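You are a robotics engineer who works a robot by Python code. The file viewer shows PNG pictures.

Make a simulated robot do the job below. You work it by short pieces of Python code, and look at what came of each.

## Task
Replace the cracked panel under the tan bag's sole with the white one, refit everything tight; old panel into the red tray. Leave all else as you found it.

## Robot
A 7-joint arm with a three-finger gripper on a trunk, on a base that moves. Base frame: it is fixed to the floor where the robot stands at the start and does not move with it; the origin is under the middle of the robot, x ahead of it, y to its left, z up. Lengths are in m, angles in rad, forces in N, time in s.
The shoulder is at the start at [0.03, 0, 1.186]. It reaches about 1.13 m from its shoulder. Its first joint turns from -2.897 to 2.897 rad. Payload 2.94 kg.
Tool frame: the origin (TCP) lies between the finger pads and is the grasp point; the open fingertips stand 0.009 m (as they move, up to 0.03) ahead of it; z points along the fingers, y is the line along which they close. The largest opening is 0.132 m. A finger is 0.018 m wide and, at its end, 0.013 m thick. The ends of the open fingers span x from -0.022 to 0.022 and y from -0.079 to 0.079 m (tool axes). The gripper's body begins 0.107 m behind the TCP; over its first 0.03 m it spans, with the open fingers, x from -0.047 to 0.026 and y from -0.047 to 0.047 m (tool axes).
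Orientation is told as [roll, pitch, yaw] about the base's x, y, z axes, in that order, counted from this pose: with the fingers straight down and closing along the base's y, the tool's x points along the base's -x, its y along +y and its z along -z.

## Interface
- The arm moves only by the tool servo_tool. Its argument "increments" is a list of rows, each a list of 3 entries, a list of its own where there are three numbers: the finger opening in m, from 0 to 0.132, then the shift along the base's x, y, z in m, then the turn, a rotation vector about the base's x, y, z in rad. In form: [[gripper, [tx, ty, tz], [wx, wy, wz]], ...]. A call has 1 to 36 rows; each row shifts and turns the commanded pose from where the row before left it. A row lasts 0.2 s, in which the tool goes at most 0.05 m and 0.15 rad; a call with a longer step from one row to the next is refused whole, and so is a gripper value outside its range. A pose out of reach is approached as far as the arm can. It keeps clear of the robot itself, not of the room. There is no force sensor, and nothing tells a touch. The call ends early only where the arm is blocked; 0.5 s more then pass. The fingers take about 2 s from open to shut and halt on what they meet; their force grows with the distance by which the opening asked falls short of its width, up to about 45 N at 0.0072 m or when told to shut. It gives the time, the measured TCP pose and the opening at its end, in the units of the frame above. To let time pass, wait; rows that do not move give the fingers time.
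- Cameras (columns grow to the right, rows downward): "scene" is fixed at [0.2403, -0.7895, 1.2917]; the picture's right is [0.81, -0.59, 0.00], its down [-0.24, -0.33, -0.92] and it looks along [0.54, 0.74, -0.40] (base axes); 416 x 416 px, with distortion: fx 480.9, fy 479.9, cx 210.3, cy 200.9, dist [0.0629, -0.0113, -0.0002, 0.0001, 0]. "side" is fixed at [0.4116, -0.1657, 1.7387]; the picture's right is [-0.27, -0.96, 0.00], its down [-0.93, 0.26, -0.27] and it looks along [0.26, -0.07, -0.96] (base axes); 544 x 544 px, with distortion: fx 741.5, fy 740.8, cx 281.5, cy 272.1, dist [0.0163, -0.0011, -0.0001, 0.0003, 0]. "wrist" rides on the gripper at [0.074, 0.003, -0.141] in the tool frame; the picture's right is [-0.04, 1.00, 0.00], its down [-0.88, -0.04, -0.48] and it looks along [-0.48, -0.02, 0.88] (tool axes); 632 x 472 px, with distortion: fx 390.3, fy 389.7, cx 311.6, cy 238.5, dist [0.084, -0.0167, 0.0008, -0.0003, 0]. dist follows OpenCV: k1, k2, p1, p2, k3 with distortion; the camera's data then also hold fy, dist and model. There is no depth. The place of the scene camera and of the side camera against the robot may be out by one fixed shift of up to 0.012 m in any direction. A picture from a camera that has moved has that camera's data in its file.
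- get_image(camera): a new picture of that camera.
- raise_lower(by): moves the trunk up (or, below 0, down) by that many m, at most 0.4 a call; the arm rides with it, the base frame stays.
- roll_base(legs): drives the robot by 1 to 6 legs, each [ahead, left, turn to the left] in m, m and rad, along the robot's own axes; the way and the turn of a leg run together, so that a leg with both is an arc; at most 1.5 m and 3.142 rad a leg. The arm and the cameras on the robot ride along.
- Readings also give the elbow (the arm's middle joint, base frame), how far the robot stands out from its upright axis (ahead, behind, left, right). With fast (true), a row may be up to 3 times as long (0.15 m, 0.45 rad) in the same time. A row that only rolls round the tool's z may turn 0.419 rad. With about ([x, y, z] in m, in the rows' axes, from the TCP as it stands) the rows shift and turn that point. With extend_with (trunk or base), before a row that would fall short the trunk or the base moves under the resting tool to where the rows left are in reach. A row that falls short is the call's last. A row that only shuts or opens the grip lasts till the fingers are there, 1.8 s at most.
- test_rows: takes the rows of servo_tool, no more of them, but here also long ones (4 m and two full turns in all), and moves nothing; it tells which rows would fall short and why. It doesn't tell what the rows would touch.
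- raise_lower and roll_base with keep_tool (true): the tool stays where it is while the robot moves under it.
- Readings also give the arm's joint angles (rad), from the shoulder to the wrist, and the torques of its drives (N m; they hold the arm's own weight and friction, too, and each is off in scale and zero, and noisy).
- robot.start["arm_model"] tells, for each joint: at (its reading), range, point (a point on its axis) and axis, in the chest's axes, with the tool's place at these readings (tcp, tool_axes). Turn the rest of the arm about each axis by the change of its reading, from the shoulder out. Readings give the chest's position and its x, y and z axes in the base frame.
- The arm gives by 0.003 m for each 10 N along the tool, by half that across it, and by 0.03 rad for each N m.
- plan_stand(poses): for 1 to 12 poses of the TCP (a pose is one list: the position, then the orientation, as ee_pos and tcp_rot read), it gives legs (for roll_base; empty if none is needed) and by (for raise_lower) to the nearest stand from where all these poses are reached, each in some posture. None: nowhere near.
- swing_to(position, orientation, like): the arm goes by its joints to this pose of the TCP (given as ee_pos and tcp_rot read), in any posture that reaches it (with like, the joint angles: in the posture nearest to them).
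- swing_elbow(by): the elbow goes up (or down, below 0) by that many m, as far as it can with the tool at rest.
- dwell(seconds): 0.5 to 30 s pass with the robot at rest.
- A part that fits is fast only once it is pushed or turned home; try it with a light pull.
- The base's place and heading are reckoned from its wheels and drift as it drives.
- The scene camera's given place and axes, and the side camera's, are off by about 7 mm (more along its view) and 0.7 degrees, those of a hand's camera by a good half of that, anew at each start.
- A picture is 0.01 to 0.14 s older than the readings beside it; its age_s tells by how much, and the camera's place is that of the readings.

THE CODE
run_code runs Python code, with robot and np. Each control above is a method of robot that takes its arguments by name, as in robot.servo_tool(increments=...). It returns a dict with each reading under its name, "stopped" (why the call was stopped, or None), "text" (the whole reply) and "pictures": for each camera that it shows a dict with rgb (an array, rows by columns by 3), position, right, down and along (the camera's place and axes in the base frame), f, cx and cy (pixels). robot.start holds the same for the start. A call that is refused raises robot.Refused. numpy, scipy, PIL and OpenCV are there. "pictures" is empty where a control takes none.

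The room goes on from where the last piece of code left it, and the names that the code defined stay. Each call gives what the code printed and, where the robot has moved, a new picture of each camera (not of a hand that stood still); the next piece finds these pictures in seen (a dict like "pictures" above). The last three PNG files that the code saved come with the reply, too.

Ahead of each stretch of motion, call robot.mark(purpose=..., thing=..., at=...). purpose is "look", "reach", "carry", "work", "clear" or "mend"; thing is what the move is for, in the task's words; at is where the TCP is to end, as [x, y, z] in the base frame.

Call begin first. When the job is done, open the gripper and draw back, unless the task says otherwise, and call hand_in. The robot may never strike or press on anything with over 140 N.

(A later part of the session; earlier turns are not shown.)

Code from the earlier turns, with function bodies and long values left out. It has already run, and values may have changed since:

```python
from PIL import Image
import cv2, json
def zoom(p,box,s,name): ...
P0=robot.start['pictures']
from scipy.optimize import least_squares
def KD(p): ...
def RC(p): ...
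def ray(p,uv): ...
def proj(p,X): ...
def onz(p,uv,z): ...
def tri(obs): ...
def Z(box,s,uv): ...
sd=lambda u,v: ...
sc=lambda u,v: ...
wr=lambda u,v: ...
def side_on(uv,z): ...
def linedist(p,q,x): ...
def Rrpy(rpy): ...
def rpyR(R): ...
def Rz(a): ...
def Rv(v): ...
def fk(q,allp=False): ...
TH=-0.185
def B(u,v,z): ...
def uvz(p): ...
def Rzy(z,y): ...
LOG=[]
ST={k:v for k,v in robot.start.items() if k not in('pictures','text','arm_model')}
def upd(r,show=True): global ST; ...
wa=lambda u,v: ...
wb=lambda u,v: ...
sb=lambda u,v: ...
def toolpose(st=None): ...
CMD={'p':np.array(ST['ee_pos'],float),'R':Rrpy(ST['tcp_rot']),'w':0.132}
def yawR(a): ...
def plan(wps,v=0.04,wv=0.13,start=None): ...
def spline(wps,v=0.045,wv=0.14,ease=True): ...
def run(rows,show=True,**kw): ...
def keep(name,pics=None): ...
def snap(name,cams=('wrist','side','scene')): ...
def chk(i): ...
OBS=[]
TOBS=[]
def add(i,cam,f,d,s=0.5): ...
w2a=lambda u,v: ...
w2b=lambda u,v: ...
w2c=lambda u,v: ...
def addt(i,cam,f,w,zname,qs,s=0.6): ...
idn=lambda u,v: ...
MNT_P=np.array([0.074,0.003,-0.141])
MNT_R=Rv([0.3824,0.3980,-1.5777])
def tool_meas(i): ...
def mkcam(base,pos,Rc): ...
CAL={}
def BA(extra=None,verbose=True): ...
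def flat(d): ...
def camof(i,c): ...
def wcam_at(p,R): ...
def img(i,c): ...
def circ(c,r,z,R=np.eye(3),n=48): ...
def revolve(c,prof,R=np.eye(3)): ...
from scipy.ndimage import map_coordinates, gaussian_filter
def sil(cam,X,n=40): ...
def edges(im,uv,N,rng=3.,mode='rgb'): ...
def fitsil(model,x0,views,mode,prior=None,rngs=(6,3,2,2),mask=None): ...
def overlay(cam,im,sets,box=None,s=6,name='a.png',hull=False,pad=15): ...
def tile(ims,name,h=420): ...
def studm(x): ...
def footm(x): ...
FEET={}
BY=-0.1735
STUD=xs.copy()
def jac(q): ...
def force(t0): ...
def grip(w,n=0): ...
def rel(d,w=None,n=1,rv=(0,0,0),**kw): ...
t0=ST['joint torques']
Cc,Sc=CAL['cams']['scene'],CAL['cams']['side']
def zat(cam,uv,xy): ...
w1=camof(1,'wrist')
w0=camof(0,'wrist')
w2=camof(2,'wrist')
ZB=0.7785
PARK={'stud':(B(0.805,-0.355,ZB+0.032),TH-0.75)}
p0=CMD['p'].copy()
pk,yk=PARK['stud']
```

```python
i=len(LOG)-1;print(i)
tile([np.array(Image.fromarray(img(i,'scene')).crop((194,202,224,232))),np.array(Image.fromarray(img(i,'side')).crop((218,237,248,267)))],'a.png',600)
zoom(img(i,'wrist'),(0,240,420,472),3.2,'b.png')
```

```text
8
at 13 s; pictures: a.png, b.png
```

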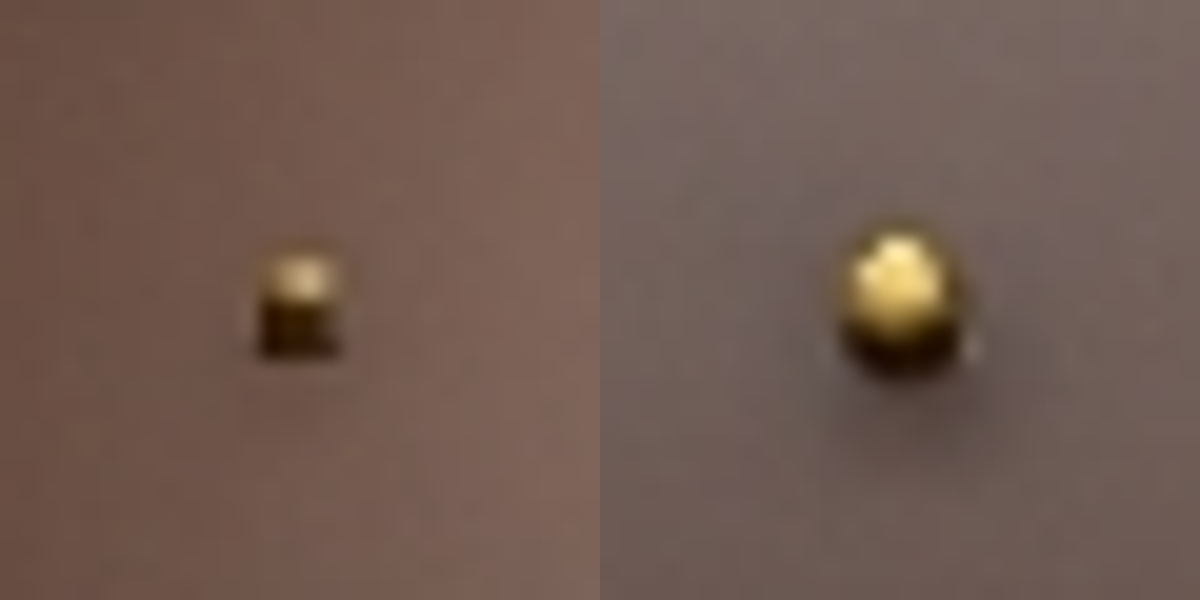

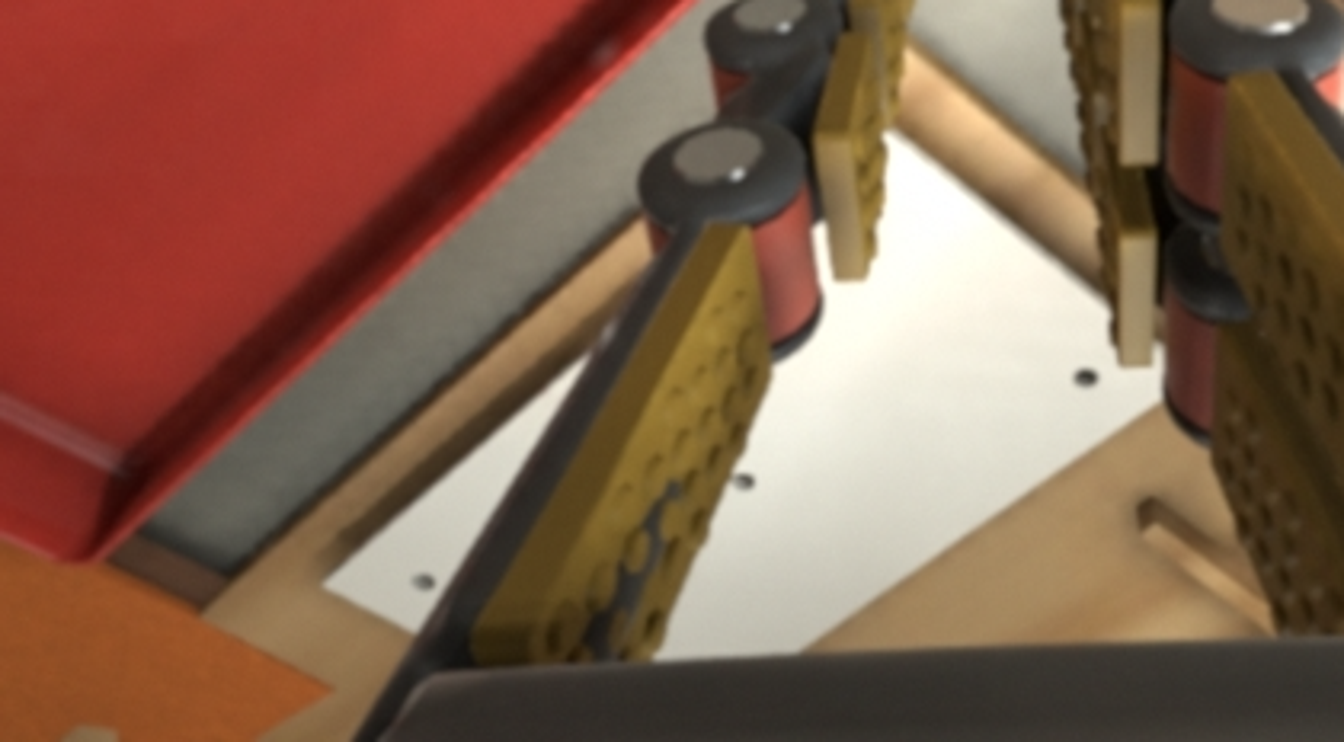

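```python
w8=lambda u,v:Z((0,240),3.2,(u,v))
add(8,'wrist',w8,dict(whF=(1086,377),rail=(1147,533)))
OBS[:]=[o for o in OBS if o[2]!='b2NL']
d=BA(flat)
for k in('wNL','wFL','whN','whF','rail','NRoo'): print(k,uvz(d['pt'][k]))
zw=d['pt']['whF'][2];c8=camof(8,'wrist')
for n,q in dict(wNR=(322,584),hNR=(424,581),hC=(743,481),far1=(1160,404),far2=(805,650),near1=(580,358),left1=(890,130),left2=(1105,303),right1=(412,633)).items(): print(n,uvz(onz(c8,w8(*q),zw)))
for n,q in dict(b2near=(640,213),b2near2=(235,577),b2left=(912,40),b2left2=(1085,190)).items(): print(n,uvz(onz(c8,w8(*q),0.785)))
```

```text
cost 29.087224841289967 260
mnt [ 0.197   0.6734 -1.9201 -2.4633 -4.8382 -1.7621]
side [ 7.524  -6.0779 -7.9463 -3.6965 -6.216  -8.0492]
scene [-3.2659 -7.3983 -2.234   5.6226 -3.9371 -3.1503]
drift [ 6.5027 -1.7399 -8.0919]
0 [ 0.0283 -0.0075 -0.3685  0.2286  0.0388 -0.1171]
1 [-0.2566 -0.076  -0.1283 -0.6574  0.0482 -0.3053]
2 [ 0.1733 -0.0099  0.6515  0.6742  0.1028  0.4902]
8 [ 0.0356  0.1523 -0.0851  0.1511  0.0872  0.4172]
{'z50': np.float64(0.030468112379722027)}
wNL [ 0.86   -0.4595  0.7953]
wFL [ 0.9919 -0.4624  0.7953]
whN [ 0.8825 -0.4835  0.7952]
whF [ 0.9696 -0.4847  0.7952]
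rail [ 1.0277 -0.5131  0.8   ]
NRoo [ 0.6272 -0.1994  0.9225]
wNR [ 0.8553 -0.716   0.7952]
hNR [ 0.8781 -0.6938  0.7952]
hC [ 0.9239 -0.5895  0.7952]
far1 [ 0.9936 -0.4762  0.7952]
far2 [ 0.9907 -0.6371  0.7952]
near1 [ 0.8569 -0.5825  0.7952]
left1 [ 0.8677 -0.4597  0.7952]
left2 [ 0.9528 -0.4607  0.7952]
right1 [ 0.8895 -0.7177  0.7952]
b2near [ 0.84   -0.5363  0.785 ]
b2near2 [ 0.8367 -0.7463  0.785 ]
b2left [ 0.8565 -0.4399  0.785 ]
b2left2 [ 0.9255 -0.4418  0.785 ]
at 13 s; pictures: none, as the robot has not moved
```

```python
CMD['p']=CMD['p']+[0.0004,-0.002,-0.0001]
t0=ST['joint torques']
r=run(spline([(pk+[0,0,0.02],None,None),(pk+[0,0,0.0003],None,None,0.012)]));print(force(t0))
L=snap('stud down')
```

```text
t 14.9 pos [0.7259, -0.4972, 0.8103] uvz [ 0.805  -0.3552  0.8103] rot [-0.001, -0.004, -0.936] w 0.0211 stop None 
  q [0.033, 0.511, 0.668, 1.478, -0.003, 0.476, 0.709] tq [-0.3, -23.23, -24.81, -6.78, 0.08, -0.4, 0.0]
  meas-cmd mm [-0.0627 -0.1807 -0.5   ] mrad [-3.813  -1.5688 -1.002 ]
[-3.  -0.2  3.5]
at 15 s; pictures: scene, wrist, side
```

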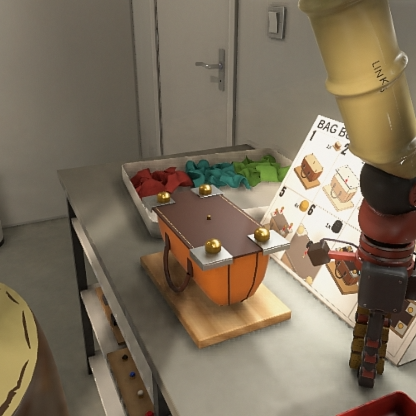

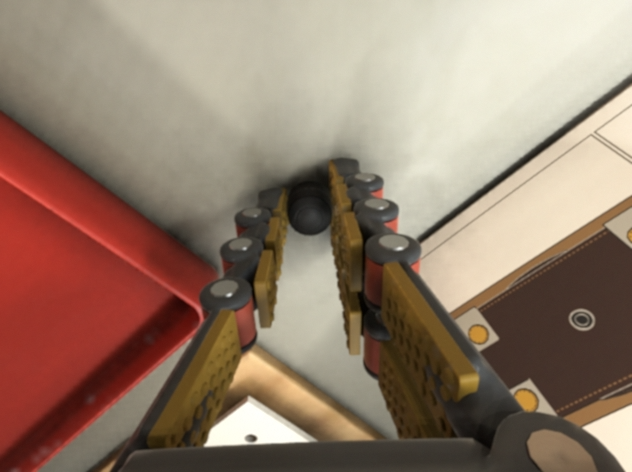

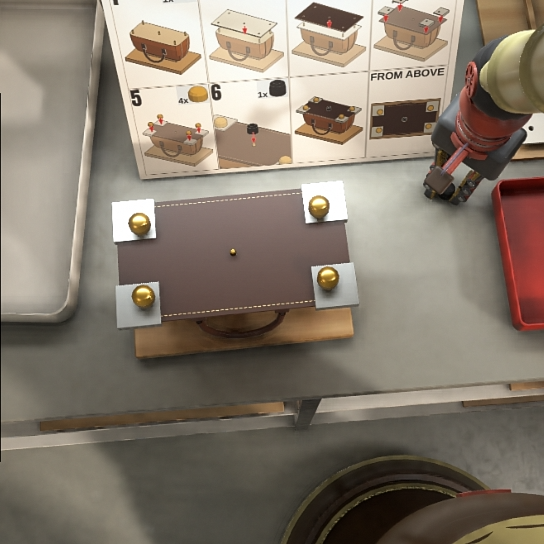

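```python
t0=ST['joint torques']
r=rel([0,0,-0.002]);print(force(t0))
PARK['stud']=(np.array(ST['ee_pos']),yk)
robot.mark(purpose='clear',thing='black stud',at=(CMD['p']+[0,0,0.05]).tolist())
r=grip(0.038);L=snap('stud released')
# posts from the symmetric layout
BC=np.array([0.6772,-0.191,0]);BU=np.array([np.cos(BY),np.sin(BY),0]);BV=np.array([-np.sin(BY),np.cos(BY),0])
for n,x in FEET.items(): print(n,(x[:3]-BC)@BU,(x[:3]-BC)@BV)
POST={n:BC+su*0.0429*BU+sv*0.1029*BV for n,su,sv in[('NR',-1,-1),('FR',1,-1),('NL',-1,1),('FL',1,1)]};POST['C']=BC.copy()
def up(p,z): return np.array([p[0],p[1],z])
ZF=0.9545
robot.mark(purpose='reach',thing='near right brass foot',at=up(POST['NR'],ZF).tolist())
p0=CMD['p'].copy()
r=run(spline([(p0+[0,0,0.03],None,0.038,0.03),(B(0.76,-0.33,0.93),yawR(TH-0.55),0.04),(B(0.70,-0.26,1.0),yawR(BY-0.3),0.04),(up(POST['NR'],0.995),yawR(BY-0.2),0.04),(up(POST['NR'],0.98),None,0.04,0.02)]))
L=snap('over NR')
```

```text
t 15.4 pos [0.7273, -0.4976, 0.8095] uvz [ 0.8064 -0.3553  0.8095] rot [-0.002, -0.003, -0.936] w 0.0211 stop None 
  q [0.033, 0.515, 0.667, 1.475, -0.002, 0.478, 0.707] tq [-0.04, -22.79, -25.44, -7.21, 0.13, -0.38, 0.07]
  meas-cmd mm [ 1.3373 -0.5807  0.7   ] mrad [-3.6015 -0.1705 -1.003 ]
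[ 0.6 -0.4 -0.4]
t 16.3 pos [0.7278, -0.4982, 0.8098] uvz [ 0.807  -0.3558  0.8098] rot [-0.003, -0.002, -0.937] w 0.0381 stop None 
  q [0.033, 0.515, 0.667, 1.475, -0.002, 0.482, 0.707] tq [-0.42, -20.76, -23.75, -6.65, 0.32, -0.8, -0.02]
  meas-cmd mm [ 1.8373 -1.1807  1.    ] mrad [-3.3894  1.2296 -2.003 ]
NR -0.04342554958357486 -0.10295621254160028
NL -0.043126809788824313 0.10289049108663387
FR 0.04273383084995826 -0.10322691370430566
FL 0.04246679337056706 0.10268343222137548
t 18.8 pos [0.6186, -0.284, 0.9807] uvz [ 0.6603 -0.1654  0.9807] rot [-0.002, -0.001, -0.376] w 0.0401 stop None 
  q [-0.384, 0.016, 0.634, 1.871, -0.005, 0.616, 0.567] tq [-0.58, -15.14, -22.5, -7.97, 0.2, -0.38, -0.01]
  meas-cmd mm [1.4196 0.9493 0.7   ] mrad [-2.2272 -0.1985 -2.501 ]
at 19 s; pictures: scene, wrist, side
```

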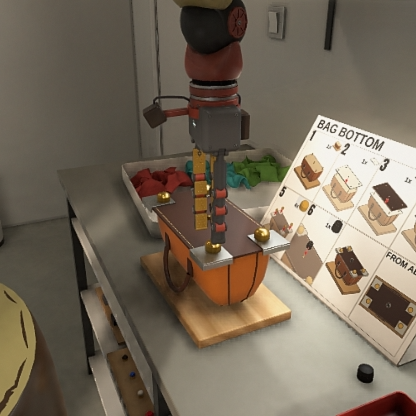

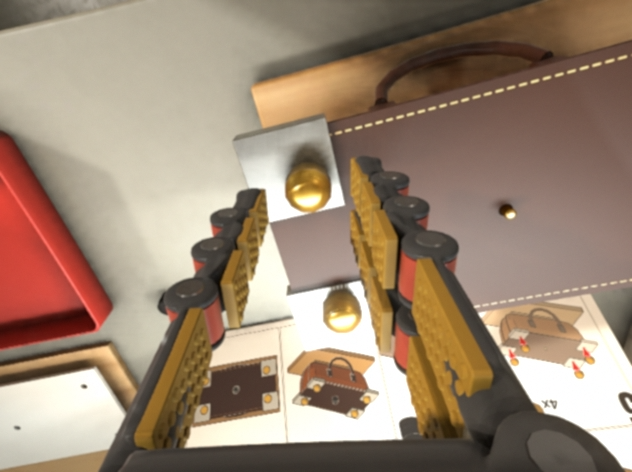

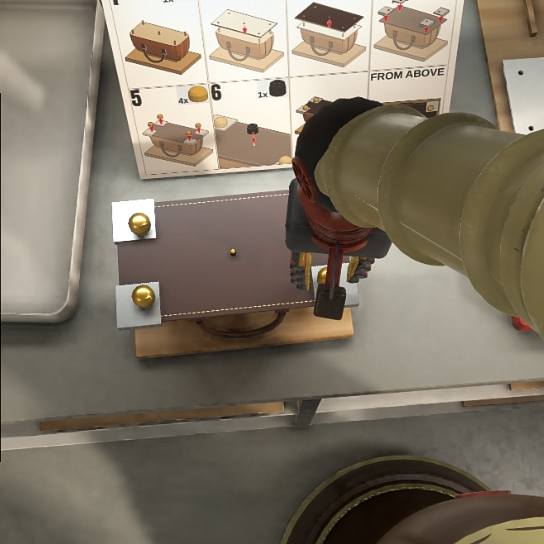

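```python
TC=wcam_at(np.zeros(3),np.eye(3))   # wrist camera in the tool frame
FLIP=np.diag([-1.,1,-1])
def stud_t(y): return revolve(y[:3],[(STUD[3],0),(STUD[3]*0.97,STUD[4]*0.75),(STUD[5],STUD[4])],FLIP)
for i in (4,7,8,9,10):
    x,e=fitsil(stud_t,[0,0.0005,0.032],[(TC,img(i,'wrist'))],'dark',prior=[1,1,0.0005],rngs=(3,2,2));print(i,LOG[i][0],x*1000,e)
i=len(LOG)-1
FP=[0.012,0.0175,0.009]
def foot_fit(i,xy0,z,mode='rgb',show=True):
    c=camof(i,'wrist');m=lambda y:footm(np.r_[y[:2],z,y[2],FP[1:]])
    x,e=fitsil(m,list(xy0[:2])+[FP[0]],[(c,img(i,'wrist'))],'gold',rngs=(8,4))
    x,e=fitsil(m,x,[(c,img(i,'wrist'))],mode,rngs=(2,2))
    if show: overlay(c,img(i,'wrist'),[m(x)],hull=True,s=8,pad=20)
    return x,e
for md in('gold','rgb'):
    x,e=foot_fit(i,POST['NR'],0.923,md);p,R=tool_meas(i);print(x,e,'vs post',(x[:2]-POST['NR'][:2])*1000,'in tool',R.T@(np.r_[x[:2],0.923]-p)*1000)
print(p-CMD['p'])
```

```text
4 stud gripped [ 0.2677  0.342  32.0045] 0.38665863392313415
7 stud lift [ 0.2705  0.4472 32.0052] 0.3723173977678762
8 over stud park [ 0.2738  0.5921 32.1422] 0.16905895399199267
9 stud down [ 0.5155  0.5256 31.9319] 0.35393656923906747
10 stud released [ 0.2149  1.0797 31.9939] 0.19172478594396125
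[ 0.618  -0.2844  0.0116] 0.20404478401261628 vs post [0.8225 0.548 ] in tool [ 0.4355 -0.3202 57.6485]
[ 0.6179 -0.2843  0.0122] 0.16117931827531606 vs post [0.7042 0.6053] in tool [ 0.5665 -0.3105 57.6483]
[0.0013 0.0008 0.0006]
at 19 s; pictures: a.png
```

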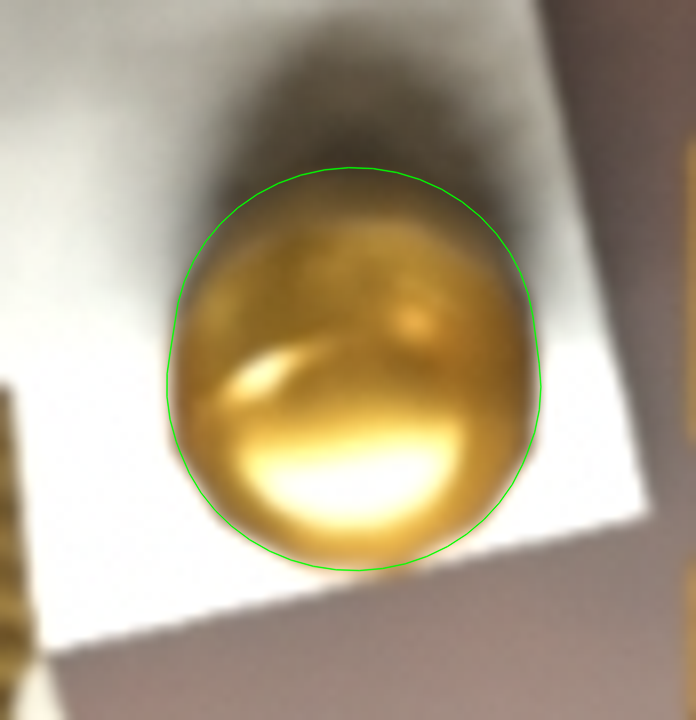

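```python
NEST=np.array([0.0003,0.00045,0])
def corr_to(xy,i):
    """base-frame shift that brings the nest over xy, from picture i"""
    p,R=tool_meas(i);d=np.r_[xy[:2],0]-(p+R@(NEST+[0,0,0.03]));d[2]=0;return d,p
dxy,p=corr_to(x,i);print(dxy)
r=run(spline([(CMD['p']+dxy+[0,0,0.9542-p[2]],None,0.04,0.015)]))
robot.mark(purpose='work',thing='near right brass foot: loosen and pull off',at=(CMD['p']+[0,0,0.02]).tolist())
r=grip(0.014);t0=ST['joint torques'];snap('NR gripped')
r=rel([0,0,0],n=3,rv=(0,0,0.4));print(force(t0));snap('NR turned')
r=rel([0,0,0.003],n=1);print(force(t0));snap('NR pulled')
n=len(LOG)
tile([np.array(Image.fromarray(img(i,'wrist')).crop((250,140,380,280))) for i in(n-3,n-2,n-1)],'b.png',480)
```

```text
[-0.0005 -0.0007  0.    ]
t 19.7 pos [0.6179, -0.2846, 0.9567] uvz [ 0.6597 -0.1661  0.9567] rot [0.0, -0.001, -0.378] w 0.0401 stop None 
  q [-0.382, 0.051, 0.66, 1.862, -0.003, 0.564, 0.565] tq [-0.71, -13.71, -20.31, -6.33, 0.06, -0.48, -0.05]
  meas-cmd mm [1.2405 1.0297 3.1481] mrad [-0.367  -0.9302 -4.5   ]
t 21.1 pos [0.6178, -0.2847, 0.9564] uvz [ 0.6596 -0.1662  0.9564] rot [-0.004, -0.004, -0.379] w 0.0239 stop None 
  q [-0.386, 0.052, 0.66, 1.861, -0.01, 0.565, 0.576] tq [-0.79, -13.61, -21.28, -8.51, 0.39, -0.47, 0.11]
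  meas-cmd mm [1.1405 0.9297 2.8481] mrad [-5.1899 -2.2505 -5.508 ]
t 22.1 pos [0.6177, -0.2848, 0.9564] uvz [ 0.6595 -0.1663  0.9564] rot [0.001, -0.004, 0.02] w 0.0237 stop None 
  q [-0.38, 0.049, 0.661, 1.864, 0.002, 0.559, 0.162] tq [-0.47, -13.0, -21.53, -7.45, 0.28, -0.16, -0.03]
  meas-cmd mm [1.0405 0.8297 2.8481] mrad [ 1.0927 -3.9757 -6.498 ]
[-0.9 -1.1  0.3]
t 22.4 pos [0.6177, -0.2848, 0.9564] uvz [ 0.6595 -0.1663  0.9564] rot [0.001, -0.004, 0.022] w 0.0237 stop None 
  q [-0.38, 0.047, 0.661, 1.866, 0.002, 0.559, 0.162] tq [-0.92, -16.44, -24.4, -8.48, 0.23, -0.31, 0.06]
  meas-cmd mm [ 1.0405  0.8297 -0.1519] mrad [ 1.0967 -3.9746 -4.498 ]
[-1.5 -0.7  7.4]
at 22 s; pictures: scene, wrist, side, b.png
```

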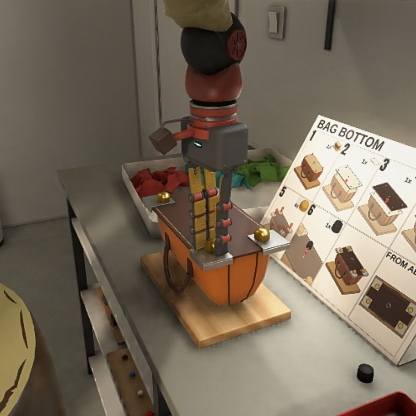

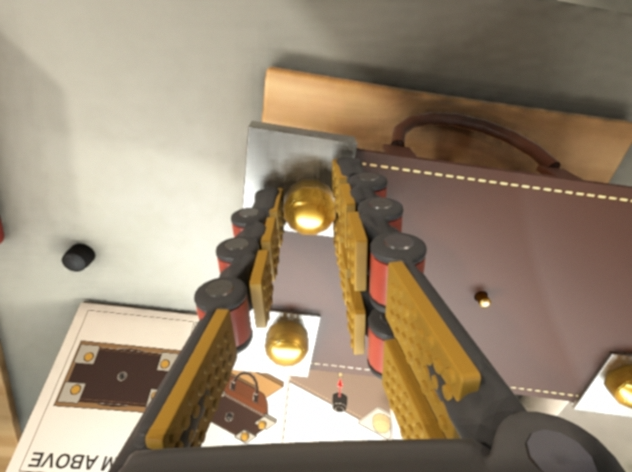

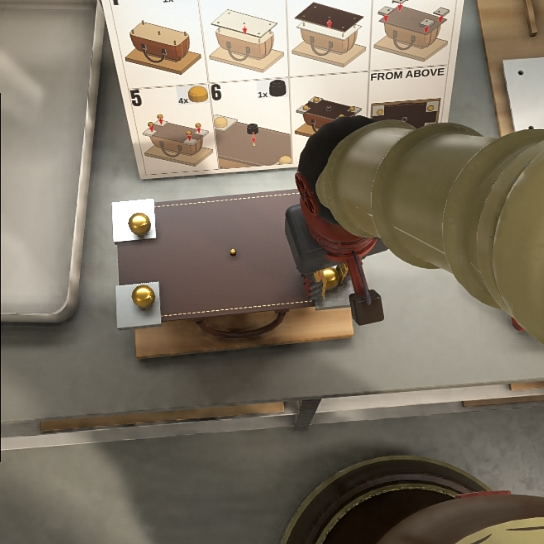

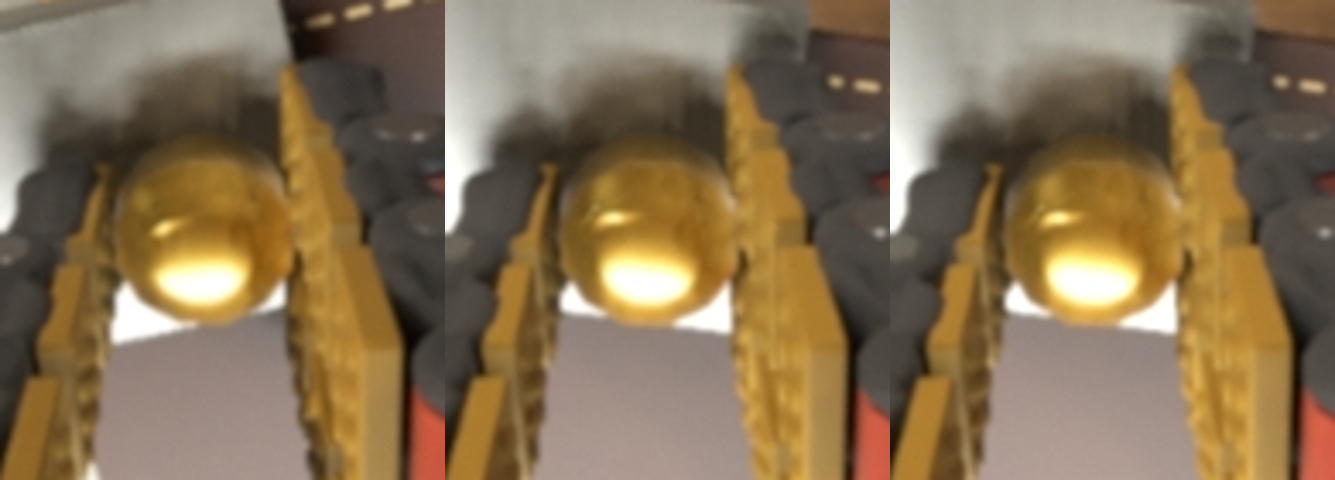

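```python
print([(i,l[0]) for i,l in enumerate(LOG)])
def blobs(im,cam,zs=0.9207):
    f=im.astype(float); g=f[...,0]+f[...,1]-0.5*f[...,2]
    th=cv2.morphologyEx(g.astype(np.float32),cv2.MORPH_TOPHAT,np.ones((9,9),np.uint8))
    out=[]
    for su in(-1,1):
        t=np.arange(-0.082,0.082,0.0001)
        best=None
        for a in np.arange(0.062,0.070,0.0005):
            X=BC+su*a*BU+t[:,None]*BV+[0,0,zs];uv=proj(cam,X);ok=(uv[:,0]>4)&(uv[:,0]<im.shape[1]-5)&(uv[:,1]>4)&(uv[:,1]<im.shape[0]-5)
            if ok.sum()<200: continue
            pr=map_coordinates(th,[uv[:,1],uv[:,0]],order=1);sc_=np.median(pr[ok])
            if best is None or sc_>best[0]: best=(sc_,a,uv,ok,pr)
        if best: out.append((su,)+best)
    return out,th
from scipy.signal import find_peaks
DASH={}
for i in (1,2,3,7,11,12,13):
    cam=camof(i,'wrist');out,th=blobs(img(i,'wrist'),cam);DASH[i]=[]
    for su,s_,a,uv,ok,pr in out:
        pr=gaussian_filter(pr,8);pk_,_=find_peaks(pr*ok,distance=35,prominence=8)
        ts=[]
        for k in pk_:
            if k<30 or k>len(pr)-31 or not ok[k-25] or not ok[k+25]: continue
            c=uv[k].copy();dv=uv[k+25]-uv[k-25];Ld=np.linalg.norm(dv);dv/=Ld;nv=np.array([-dv[1],dv[0]])
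            for it in range(4):
                A,Bn=np.meshgrid(np.linspace(-Ld/2,Ld/2,21),np.linspace(-3.5,3.5,15));Q=c+A[...,None]*dv+Bn[...,None]*nv
                val=map_coordinates(th,[Q[...,1],Q[...,0]],order=1);wv_=np.clip(val-0.4*val.max(),0,None)
                c=(Q*wv_[...,None]).sum((0,1))/wv_.sum()
            X=onz(cam,c,0.9207)-BC;DASH[i].append((su,X@BV,X@BU,c));ts.append(X@BV*1000)
        print(i,su,round(a,4),np.round(ts,1))
```

```text
[(0, 'start'), (1, 'stand'), (2, 'hover stud'), (3, 'at stud'), (4, 'stud gripped'), (5, 'stud pull'), (6, 'stud turn'), (7, 'stud lift'), (8, 'over stud park'), (9, 'stud down'), (10, 'stud released'), (11, 'over NR'), (12, 'NR gripped'), (13, 'NR turned'), (14, 'NR pulled')]
1 -1 0.0655 [-76.3 -70.9 -65.8 -60.6 -55.4 -49.9 -44.9 -39.5 -34.4 -29.1 -23.8 -18.9 -13.4  -8.2  -3.    2.3   7.7  12.8]
1 1 0.065 [-77.  -72.6  -3.3   1.1   6.8  11.5  17.2  22.1  27.5  32.9  37.9  43.4  48.3  53.7]
2 -1 0.0655 [-76.4 -71.1 -66.1 -60.6 -55.4 -50.1 -44.9 -39.6 -34.4 -29.  -23.9 -18.6 -13.3  -8.1  -2.8   2.4   7.8  13.   18.2  23.5  28.7  33.9  39.2  44.6
  49.7  55.   60.2  65.3  70.7  75.9]
2 1 0.065 [-77.7 -67.4 -55.9 -50.3 -45.2 -39.7 -35.  -29.2 -24.3 -18.9 -13.7  -8.6  -2.9   1.9   7.4  12.5  17.8  23.1  28.9  46.7  54.1  70.1]
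3 -1 0.0645 [-75.6 -70.3 -65.2 -59.8 -54.7 -49.3 -44.1 -38.8 -33.6 -28.4 -23.2 -17.9 -12.6  -7.5  -2.1   3.1   8.4  13.5  18.8  24.1  29.2  34.6  39.7  45.1
  50.2  55.5  60.7  65.8  71.2  76.3]
3 1 0.065 [-77.1 -65.9 -48.7 -40.  -34.1 -28.8 -23.5 -18.5 -12.9  -7.9  -2.5   2.5   7.8  13.1  18.3  23.6  29.1  48.8  56.2]
7 -1 0.065 [-49.2 -44.1 -38.8 -33.6 -28.3 -23.1 -17.9 -12.7  -7.6  -2.3   2.9   8.3  13.4  18.6  23.8  28.9  34.2  39.4  44.8  49.8  55.   60.1  65.2  70.6
  75.7]
7 1 0.064 [-75.7 -70.5 -65.2 -60.  -54.9 -49.7 -44.2 -39.1 -34.7  -4.2   7.8  12.8  17.9  23.2  28.2  33.5  38.6  43.1  47.7  60.8  77.4]
11 -1 0.064 [-75.5 -70.1 -65.1 -59.6 -54.4 -49.2 -44.  -38.6 -33.4 -28.2 -22.9 -17.7 -12.4  -7.1  -1.9   3.4   8.7  13.9  19.1  24.4  29.6  35.   40.1  45.4]
11 1 0.066 [-69.7 -55.8 -44.2 -18.1 -13.1  -7.8  -2.5   2.7   7.9  13.2  18.4  23.7  28.8  34.3  39.3  44.7  49.7  55.1  60.2]
12 -1 0.0645 [-75.5 -70.2 -65.1 -59.8 -54.5 -49.3 -44.  -38.7 -33.6 -28.3 -23.  -17.9 -12.5  -7.3  -2.    3.2   8.5  13.7  19.   24.2  29.4]
12 1 0.0655 [-66.9 -50.5 -28.9 -23.7 -18.6 -13.3  -8.2  -2.7   2.3   7.8  13.   18.3  23.3  28.5  33.9  39.   44.6]
13 -1 0.0645 [-75.3 -70.  -65.  -59.5 -54.5 -49.  -43.9 -38.5 -33.3 -28.  -22.8 -17.6 -12.2  -7.   -1.8   3.4   8.7  13.9  19.2  24.4  29.6  35.   40.2]
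13 1 0.066 [-75.6 -70.1 -65.  -59.8 -54.7 -49.7 -36.7 -31.7 -17.4  -6.7   4.6  10.5  44.9  50.   55.2  60.4  65.6  70.8  75.9]
at 22 s; pictures: none, as the robot has not moved
```

```python
DOBS={}
for i,ds in DASH.items():
    off=np.median([((t/0.00525-0.5)-np.round(t/0.00525-0.5)) for su,t,a,c in ds if su<0]);rows=[]
    for su,t,a,c in ds:
        k=t/0.00525-0.5-off
        if abs(k-round(k))<0.07: rows.append((su,round(k)+0.5,c[0],c[1]))
    DOBS[i]=np.array(rows);print(i,len(rows),off)
def dashpts(b,rows):
    bu=np.array([np.cos(b[3]),np.sin(b[3]),0]);bv=np.array([-np.sin(b[3]),np.cos(b[3]),0])
    return b[:3]+rows[:,:1]*b[4]*bu+rows[:,1:2]*b[5]*bv
def BA(extra=None,verbose=True):
    names=sorted({o[2] for o in OBS}); idx=sorted({o[0] for o in OBS if o[1]=='wrist'}|{o[0] for o in TOBS}|set(DOBS)); zn=sorted({o[3] for o in TOBS if o[3]})
    TM={i:tool_meas(i) for i in idx}
    def unpack(x):
        d=dict(mnt=x[0:6],side=x[6:12],scene=x[12:18],drift=x[18:21],bag=x[21:27]);k=27
        d['tool']={i:x[k+6*j:k+6*j+6] for j,i in enumerate(idx)};k+=6*len(idx)
        d['z']={n:x[k+j] for j,n in enumerate(zn)};k+=len(zn)
        d['pt']={n:x[k+3*j:k+3*j+3] for j,n in enumerate(names)};return d
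    def tp(d,i):
        p,R=TM[i];e=d['tool'][i];p=p+e[:3];R=Rv(e[3:])@R
        if i==0: p=Rz(d['drift'][2])@p+np.r_[d['drift'][:2],0];R=Rz(d['drift'][2])@R
        return p,R
    def cam(d,i,c):
        if c=='wrist':
            p,R=tp(d,i);return mkcam(P0[c],p+R@(MNT_P+d['mnt'][:3]),Rv(d['mnt'][3:])@MNT_R@R.T)
        return mkcam(P0[c],P0[c]['position']+d[c][:3],Rv(d[c][3:])@RC(P0[c]))
    grp={}
    for o in OBS: grp.setdefault((o[0] if o[1]=='wrist' else 0,o[1]),[]).append(o)
    def res(x,det=False):
        d=unpack(x);r=[];D=[]
        for (i,c),os_ in grp.items():
            e=proj(cam(d,i,c),[d['pt'][o[2]] for o in os_])-np.array([o[3] for o in os_])
            r.append((e/np.array([[o[4]] for o in os_])).ravel()); D+=[(i,c,o[2],ee) for o,ee in zip(os_,e)]
        for i,rows in DOBS.items():
            e=proj(cam(d,i,'wrist'),dashpts(d['bag'],rows))-rows[:,2:];r.append(e.ravel()/0.3);D.append((i,'dash','rms',np.sqrt((e**2).mean(0))))
        for i,c,t,z,uv,s in TOBS:
            p,R=tp(d,i);e=proj(cam(d,i,c),p+R@np.r_[t[:2],t[2] if len(t)>2 else (d['z'][z] if z else 0.009)])[0]-uv;r.append(e/s);D.append((i,c,'tip',e))
        r+=[d['mnt']/np.r_[[0.003]*3,[0.006]*3],d['side']/np.r_[[0.015]*3,[0.012]*3],d['scene']/np.r_[[0.015]*3,[0.012]*3],d['drift']/0.015]
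        for i in idx: r.append(d['tool'][i]/np.r_[[0.001]*3,[0.002]*3])
        if extra: r.append(np.array(extra(d)))
        return D if det else np.concatenate(r)
    x0=np.r_[CAL['mnt'],CAL['side'],CAL['scene'],CAL['drift'],CAL.get('bag',[0.6772,-0.191,0.9207,BY,0.0653,0.00525])].tolist()
    for i in idx: x0+=list(CAL['tool'].get(i,np.zeros(6)))
    x0+=[CAL['z'].get(n,0.03) for n in zn]
    for n in names:
        if n in CAL.get('pt',{}): x0+=list(CAL['pt'][n]);continue
        o=[o for o in OBS if o[2]==n][-1]
        x0+=list(onz(LOG[o[0]][1][o[1]],o[3],0.92 if n[0] in 'NFC' else 0.80))
    s=least_squares(res,np.array(x0),loss='soft_l1',f_scale=2,x_scale=0.001,max_nfev=25)
    d=unpack(s.x);CAL.update(d);CAL['cams']={c:cam(d,0,c) for c in('side','scene')};CAL['wcam']={i:cam(d,i,'wrist') for i in idx};CAL['tp']={i:tp(d,i) for i in idx}
    if verbose:
        print('cost',s.cost,len(s.fun))
        for k in('mnt','side','scene','drift','bag'): print(k,d[k]*1000)
        for i in idx: print(i,d['tool'][i]*1000)
        print(d['z'])
        for e in res(s.x,True):
            if np.abs(e[3]).max()>1.3 or e[1]=='dash': print('  ',e)
    return d
def flat2(d):
    return flat(d)+[(d['pt']['NRii'][2]-d['bag'][2]-0.003)/0.001]
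d=BA(flat2)
for k in('NRoo','FLoo','bNR','wNL','wFL','whN','whF','rail'): print(k,uvz(d['pt'][k]))
for i in d['tool']: print(i,LOG[i][0],CAL['tp'][i][0],'above sole',CAL['tp'][i][0][2]-d['bag'][2])
```

```text
1 18 -0.04662335381205951
2 40 -0.036670151680331387
3 34 0.08577868129271415
7 28 0.05552158693985554
11 25 0.14101756270696475
12 21 0.11594798687918484
13 28 0.15599348654738865
cost 120.49456418706222 679
mnt [ 0.2401  0.5863 -1.9233 -2.2904 -5.2624 -2.1198]
side [ 7.7573 -6.2147 -8.5781 -4.0381 -5.3865 -9.0346]
scene [-3.209  -6.4153 -2.1577  5.8754 -4.8603 -3.4867]
drift [ 7.1894 -1.0571 -8.5838]
bag [ 677.4669 -190.8845  920.7357 -176.2539   65.1015    5.2449]
0 [ 0.0311 -0.0044 -0.3723  0.2933  0.0209 -0.1303]
1 [ 0.0728  0.2206 -0.1364 -0.128  -0.3189 -0.1649]
2 [ 0.6754  0.2894  0.3785  1.2506 -0.9205 -0.1996]
3 [-0.2433 -0.0927  0.2441  0.4987 -1.3216  0.1703]
7 [ 0.3728 -0.0937  0.9596 -2.0329  0.8239  0.4787]
8 [ 0.2942  0.3363 -0.0479  0.22   -0.0725  0.7313]
11 [-0.5042 -0.1521 -0.535   0.3869  1.6962  0.3438]
12 [-0.2156 -0.1413 -0.1398 -0.2216  0.0532  0.5009]
13 [-0.4897 -0.3022 -0.2285 -0.0469 -0.4083 -1.5701]
{'z50': np.float64(0.030465586711577643)}
   (1, 'dash', 'rms', array([0.1403, 0.0641]))
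   (2, 'dash', 'rms', array([0.1642, 0.1062]))
   (3, 'dash', 'rms', array([0.1445, 0.0582]))
   (7, 'dash', 'rms', array([0.4262, 1.2385]))
   (11, 'dash', 'rms', array([0.1012, 0.0593]))
   (12, 'dash', 'rms', array([0.1224, 0.041 ]))
   (13, 'dash', 'rms', array([0.2676, 0.2936]))
NRoo [ 0.6276 -0.1987  0.9223]
FLoo [0.775  0.0726 0.9229]
bNR [ 0.6181 -0.2034  0.7926]
wNL [ 0.859  -0.4576  0.7978]
wFL [ 0.9902 -0.4606  0.7978]
whN [ 0.8813 -0.4815  0.7978]
whF [ 0.968  -0.4828  0.7978]
rail [ 1.0263 -0.5115  0.8019]
0 start [0.5022 0.0569 1.1108] above sole 0.19002627153947305
1 stand [ 0.6426 -0.3972  1.1105] above sole 0.1897903701353868
2 hover stud [ 0.6707 -0.198   1.0198] above sole 0.0990927085578982
3 at stud [ 0.6775 -0.1921  0.9533] above sole 0.03252229554904562
7 stud lift [ 0.6783 -0.1916  0.9585] above sole 0.037719345837483154
8 over stud park [ 0.7263 -0.4999  0.9308] above sole 0.010038312942933114
11 over NR [ 0.618  -0.2843  0.9801] above sole 0.05937735629058438
12 NR gripped [ 0.6173 -0.2848  0.9556] above sole 0.03486477836314994
13 NR turned [ 0.6171 -0.285   0.9559] above sole 0.03520442586283101
at 22 s; pictures: none, as the robot has not moved
```

```python
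t1=ST['joint torques']
r=rel([0,0,0.003],n=1);print(force(t1));snap('NR pulled 2')
```

```text
t 22.8 pos [0.6177, -0.2848, 0.9564] uvz [ 0.6595 -0.1663  0.9564] rot [0.001, -0.004, 0.022] w 0.0237 stop None 
  q [-0.382, 0.044, 0.661, 1.869, 0.0, 0.557, 0.162] tq [-1.42, -19.18, -27.71, -9.29, 0.42, 0.06, -0.12]
  meas-cmd mm [ 1.0405  0.8297 -3.1519] mrad [ 1.0967 -3.9746 -4.498 ]
[-1.8  0.6  7.8]
at 23 s; pictures: scene, wrist, side
```

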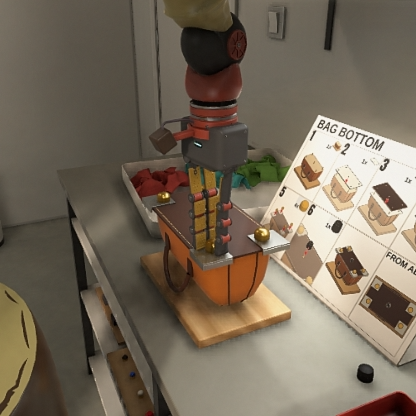

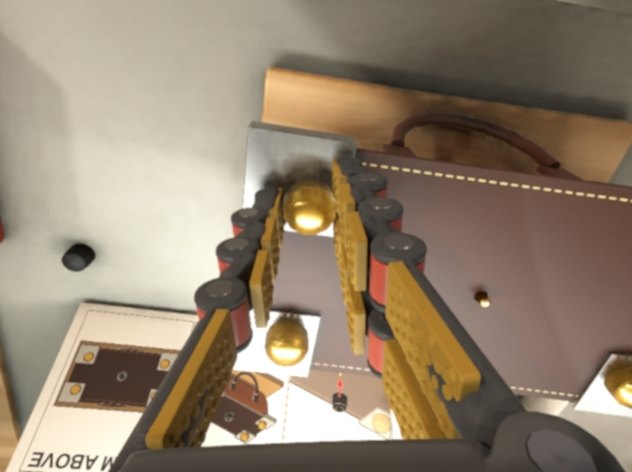

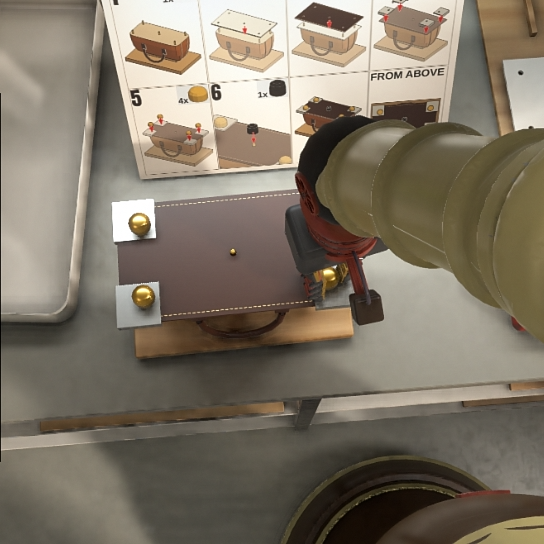

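```python
tile([np.array(Image.fromarray(img(i,'wrist')).crop((275,170,345,245))) for i in(12,13)],'a.png',700)
def contour_polar(i,c0):
    a=np.linspace(0.15,np.pi-0.15,60);N=np.c_[np.cos(a),np.sin(a)];o,w=edges(img(i,'wrist'),np.array(c0)+26*N,N,4,'gold');return a,26+o
import matplotlib;matplotlib.use('Agg');import matplotlib.pyplot as plt
plt.figure(figsize=(10,4))
for i in(12,13,14,15): a,rr=contour_polar(i,(309,208));plt.plot(a,rr,label=str(i))
plt.legend();plt.savefig('b.png');plt.close()
```

```text
Traceback (most recent call last):
  File "code28", line 5, in <module>
    import matplotlib;matplotlib.use('Agg');import matplotlib.pyplot as plt
    ^^^^^^^^^^^^^^^^^
ModuleNotFoundError: No module named 'matplotlib'
at 23 s; pictures: a.png
```

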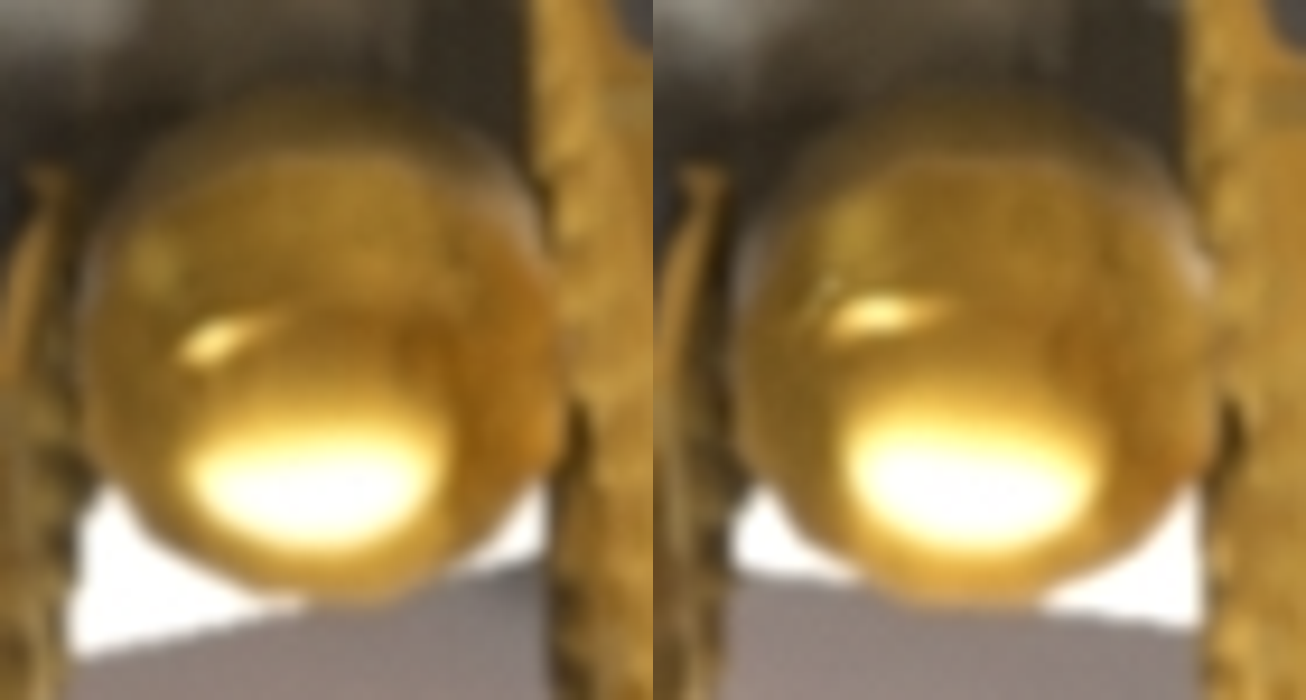

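```python
r=rel([0,0,0],n=3,rv=(0,0,0.6));print(force(t1));snap('NR turn 2')
```

```text
t 23.8 pos [0.6176, -0.2844, 0.9566] uvz [ 0.6594 -0.1659  0.9566] rot [0.0, -0.004, 0.625] w 0.0237 stop None 
  q [-0.379, 0.044, 0.661, 1.869, 0.005, 0.559, -0.45] tq [1.05, -18.39, -27.84, -9.04, -0.32, 0.38, -0.08]
  meas-cmd mm [ 0.9405  1.2297 -2.9519] mrad [ 2.3428 -3.2421 -1.5   ]
[-0.4 -4.7  7.6]
at 24 s; pictures: scene, wrist, side
```

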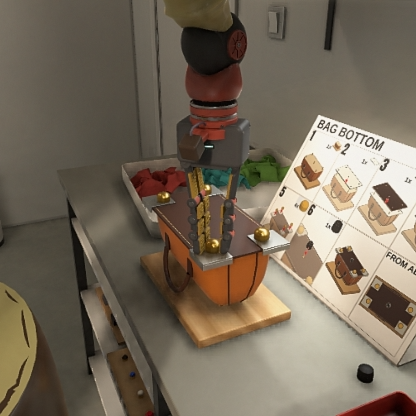

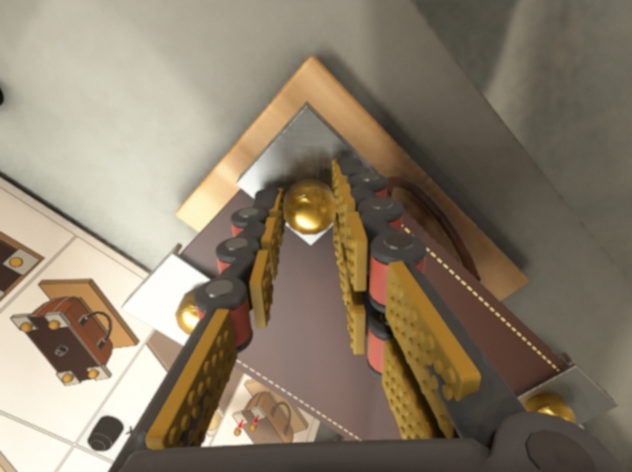

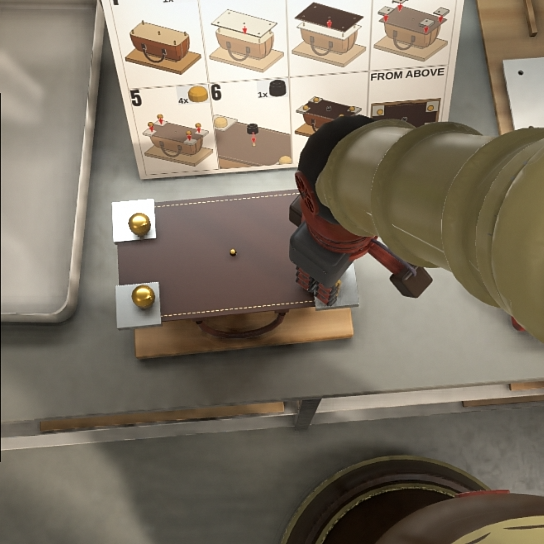

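```python
def dash_obs(i,cam=None):
    cam=cam or camof(i,'wrist');im=img(i,'wrist');b=CAL['bag']
    f=im.astype(float); g=f[...,0]+f[...,1]-0.5*f[...,2]
    th=cv2.morphologyEx(g.astype(np.float32),cv2.MORPH_TOPHAT,np.ones((11,11),np.uint8));rows=[]
    for su in(-1,1):
        for k in np.arange(-14.5,15):
            X=dashpts(b,np.array([[su,k],[su,k-0.5],[su,k+0.5]]))
            if ((X-cam['position'])@cam['along']).min()<0.03: continue
            uv=proj(cam,X);c=uv[0].copy()
            if not(8<c[0]<im.shape[1]-9 and 8<c[1]<im.shape[0]-9): continue
            dv=uv[2]-uv[1];Ld=np.linalg.norm(dv);dv/=Ld;nv=np.array([-dv[1],dv[0]])
            for it in range(6):
                A,Bn=np.meshgrid(np.linspace(-Ld/2,Ld/2,21),np.linspace(-4.5,4.5,19));Q=c+A[...,None]*dv+Bn[...,None]*nv
                val=map_coordinates(th,[Q[...,1],Q[...,0]],order=1);wv_=np.clip(val-0.4*val.max(),0,None)+1e-9
                c=(Q*wv_[...,None]).sum((0,1))/wv_.sum()
            if val.max()>30 and val[[0,-1]].mean()<0.2*val.max() and val[9,[0,-1]].mean()<0.6*val.max(): rows.append((su,k,c[0],c[1]))
    return np.array(rows)
def pnp_dash(i):
    p0,R0_=tool_meas(i);cam=None
    for it in range(2):
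        rows=dash_obs(i,cam);X=dashpts(CAL['bag'],rows)
        f=lambda y:np.r_[(proj(wcam_at(p0+y[:3],Rv(y[3:])@R0_),X)-rows[:,2:]).ravel()/0.15,y[:3]/0.002,y[3:]/0.003]
        s=least_squares(f,np.zeros(6),loss='cauchy',x_scale=0.001);p,R=p0+s.x[:3],Rv(s.x[3:])@R0_;cam=wcam_at(p,R)
    return p,R,(int((rows[:,0]<0).sum()),int((rows[:,0]>0).sum())),np.median(np.abs(s.fun))*0.15
for i in range(12,len(LOG)):
    p,R,n,e=pnp_dash(i);print(i,LOG[i][0],(p+R@[0,0,0.03])*1000,n,round(e,2),LOG[i][1]['wrist']['position'][2])
```

```text
12 NR gripped [ 617.4486 -284.9584  925.3227] (21, 16) 0.06 1.0958
13 NR turned [ 617.4944 -284.9366  925.4094] (23, 16) 0.06 1.0966
14 NR pulled [ 617.4884 -284.8972  925.4546] (23, 15) 0.07 1.0966
15 NR pulled 2 [ 617.5279 -284.8686  925.3442] (23, 15) 0.07 1.0966
16 NR turn 2 [ 617.7582 -284.547   925.33  ] (28, 22) 0.08 1.0964
at 24 s; pictures: none, as the robot has not moved
```

```python
r=rel([0,0,0.003],n=2);print(force(t1));snap('NR pull 3')
i=len(LOG)-1;p,R,n,e=pnp_dash(i);print((p+R@[0,0,0.03])*1000,n,e)
tile([np.array(Image.fromarray(img(k,'scene')).crop((130,170,300,360))) for k in(0,i)],'a.png',720)
```

```text
t 24.6 pos [0.6171, -0.2843, 0.9573] uvz [ 0.6589 -0.1659  0.9573] rot [0.002, -0.002, 0.627] w 0.0237 stop None 
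  q [-0.377, 0.04, 0.661, 1.873, 0.009, 0.56, -0.456] tq [1.04, -19.91, -29.23, -9.94, -0.46, 0.34, -0.04]
  meas-cmd mm [ 0.4405  1.3297 -5.2519] mrad [ 2.7929 -0.4468  0.502 ]
[-0.2 -4.9 10.9]
[ 617.6247 -284.6193  925.6497] (26, 21) 0.05636041548416415
at 25 s; pictures: scene, wrist, side, a.png
```

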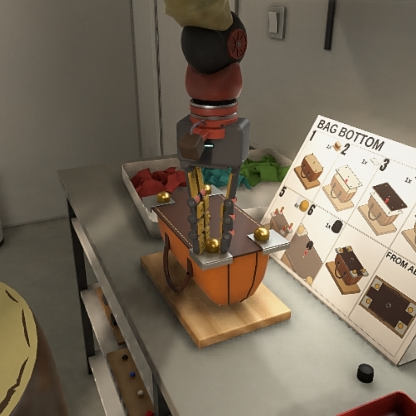

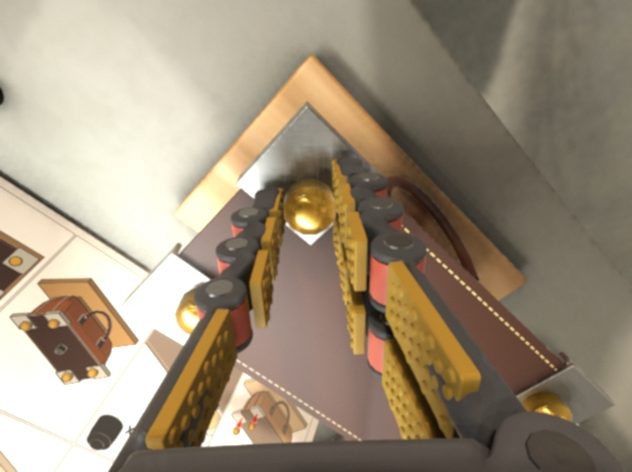

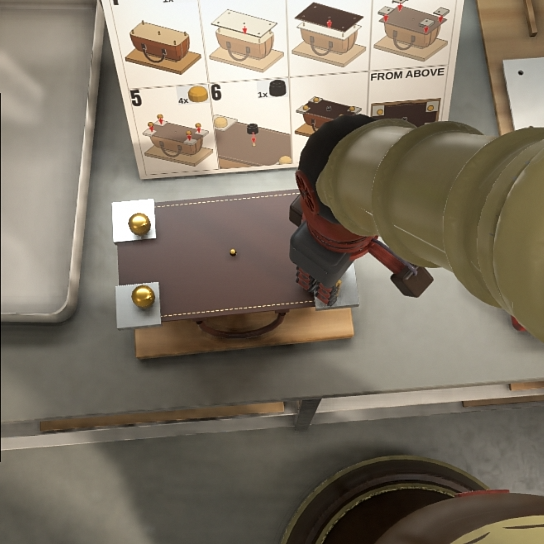

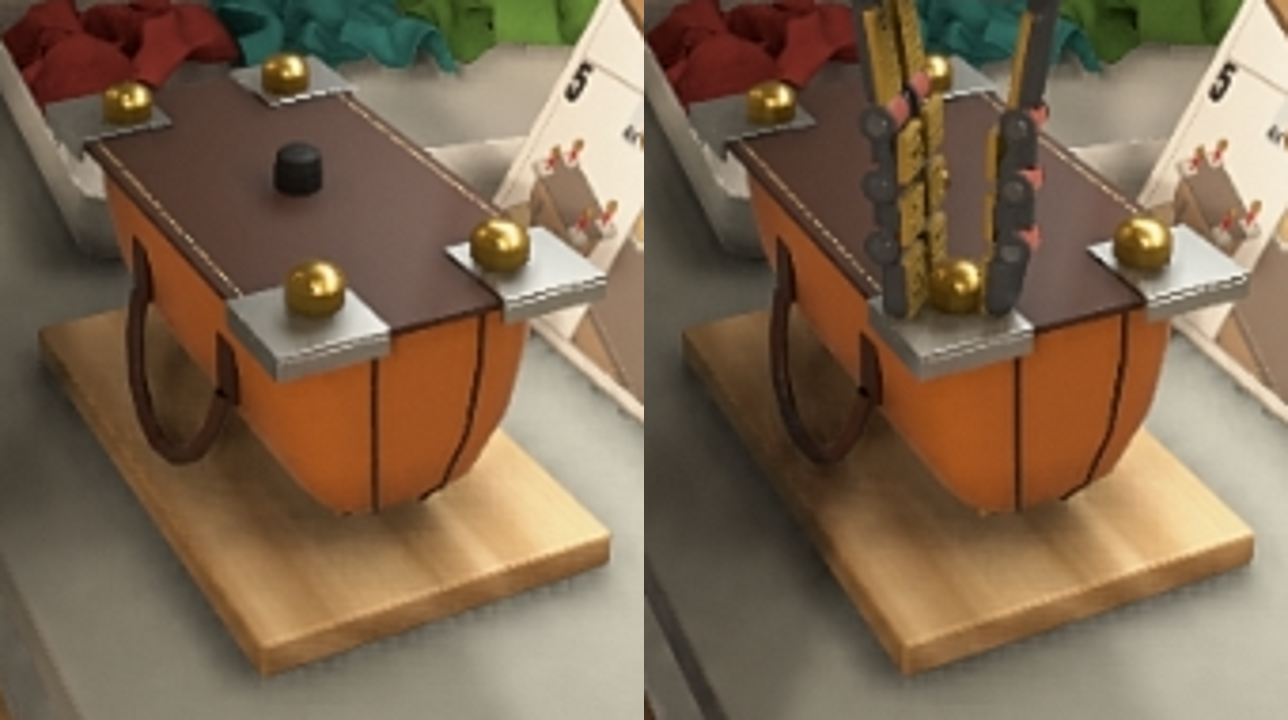

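```python
def shift(i,j,cam,box):
    a=cv2.cvtColor(img(i,cam),cv2.COLOR_RGB2GRAY).astype(np.float32);b=cv2.cvtColor(img(j,cam),cv2.COLOR_RGB2GRAY).astype(np.float32)
    a=np.log(a+10);b=np.log(b+10);a-=gaussian_filter(a,3);b-=gaussian_filter(b,3)
    x0,y0,x1,y1=box;Y,X=np.mgrid[y0:y1,x0:x1]
    s=least_squares(lambda d:(d[2]*map_coordinates(b,[Y+d[1],X+d[0]],order=3)-a[y0:y1,x0:x1]).ravel(),[0.01,0.01,1],loss='soft_l1',f_scale=0.05,diff_step=None);return s.x[:2].round(2)
def bagmoved(j=None,i=0):
    j=len(LOG)-1 if j is None else j
    print('board NR',shift(i,j,'scene',(180,320,230,352)),'board FR',shift(i,j,'scene',(270,295,296,325)),'bag',shift(i,j,'scene',(220,275,265,308)),'ref tray',shift(i,j,'scene',(120,160,150,200)))
bagmoved()
r=rel([0,0,0.003],n=2);print(force(t1));snap('NR pull 4')
i=len(LOG)-1;p,R,n,e=pnp_dash(i);print((p+R@[0,0,0.03])*1000,n,e);bagmoved()
```

```text
board NR [-0.15 -0.06] board FR [-0.04 -0.19] bag [-0.26 -0.17] ref tray [0.01 0.01]
t 25.4 pos [0.6161, -0.2839, 0.9587] uvz [ 0.6578 -0.1657  0.9587] rot [0.002, -0.002, 0.627] w 0.0237 stop None 
  q [-0.379, 0.035, 0.658, 1.874, 0.007, 0.565, -0.454] tq [0.66, -21.05, -29.48, -9.52, -0.25, 0.54, -0.08]
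  meas-cmd mm [-0.5595  1.7297 -6.8519] mrad [ 2.7929 -0.4468  0.502 ]
[-1.9 -4.5 13.3]
[ 617.5786 -284.6847  925.9913] (27, 23) 0.07530907708081713
board NR [-0.31 -0.56] board FR [-0.   -0.81] bag [-0.48 -0.75] ref tray [-0.01 -0.01]
at 25 s; pictures: scene, wrist, side
```

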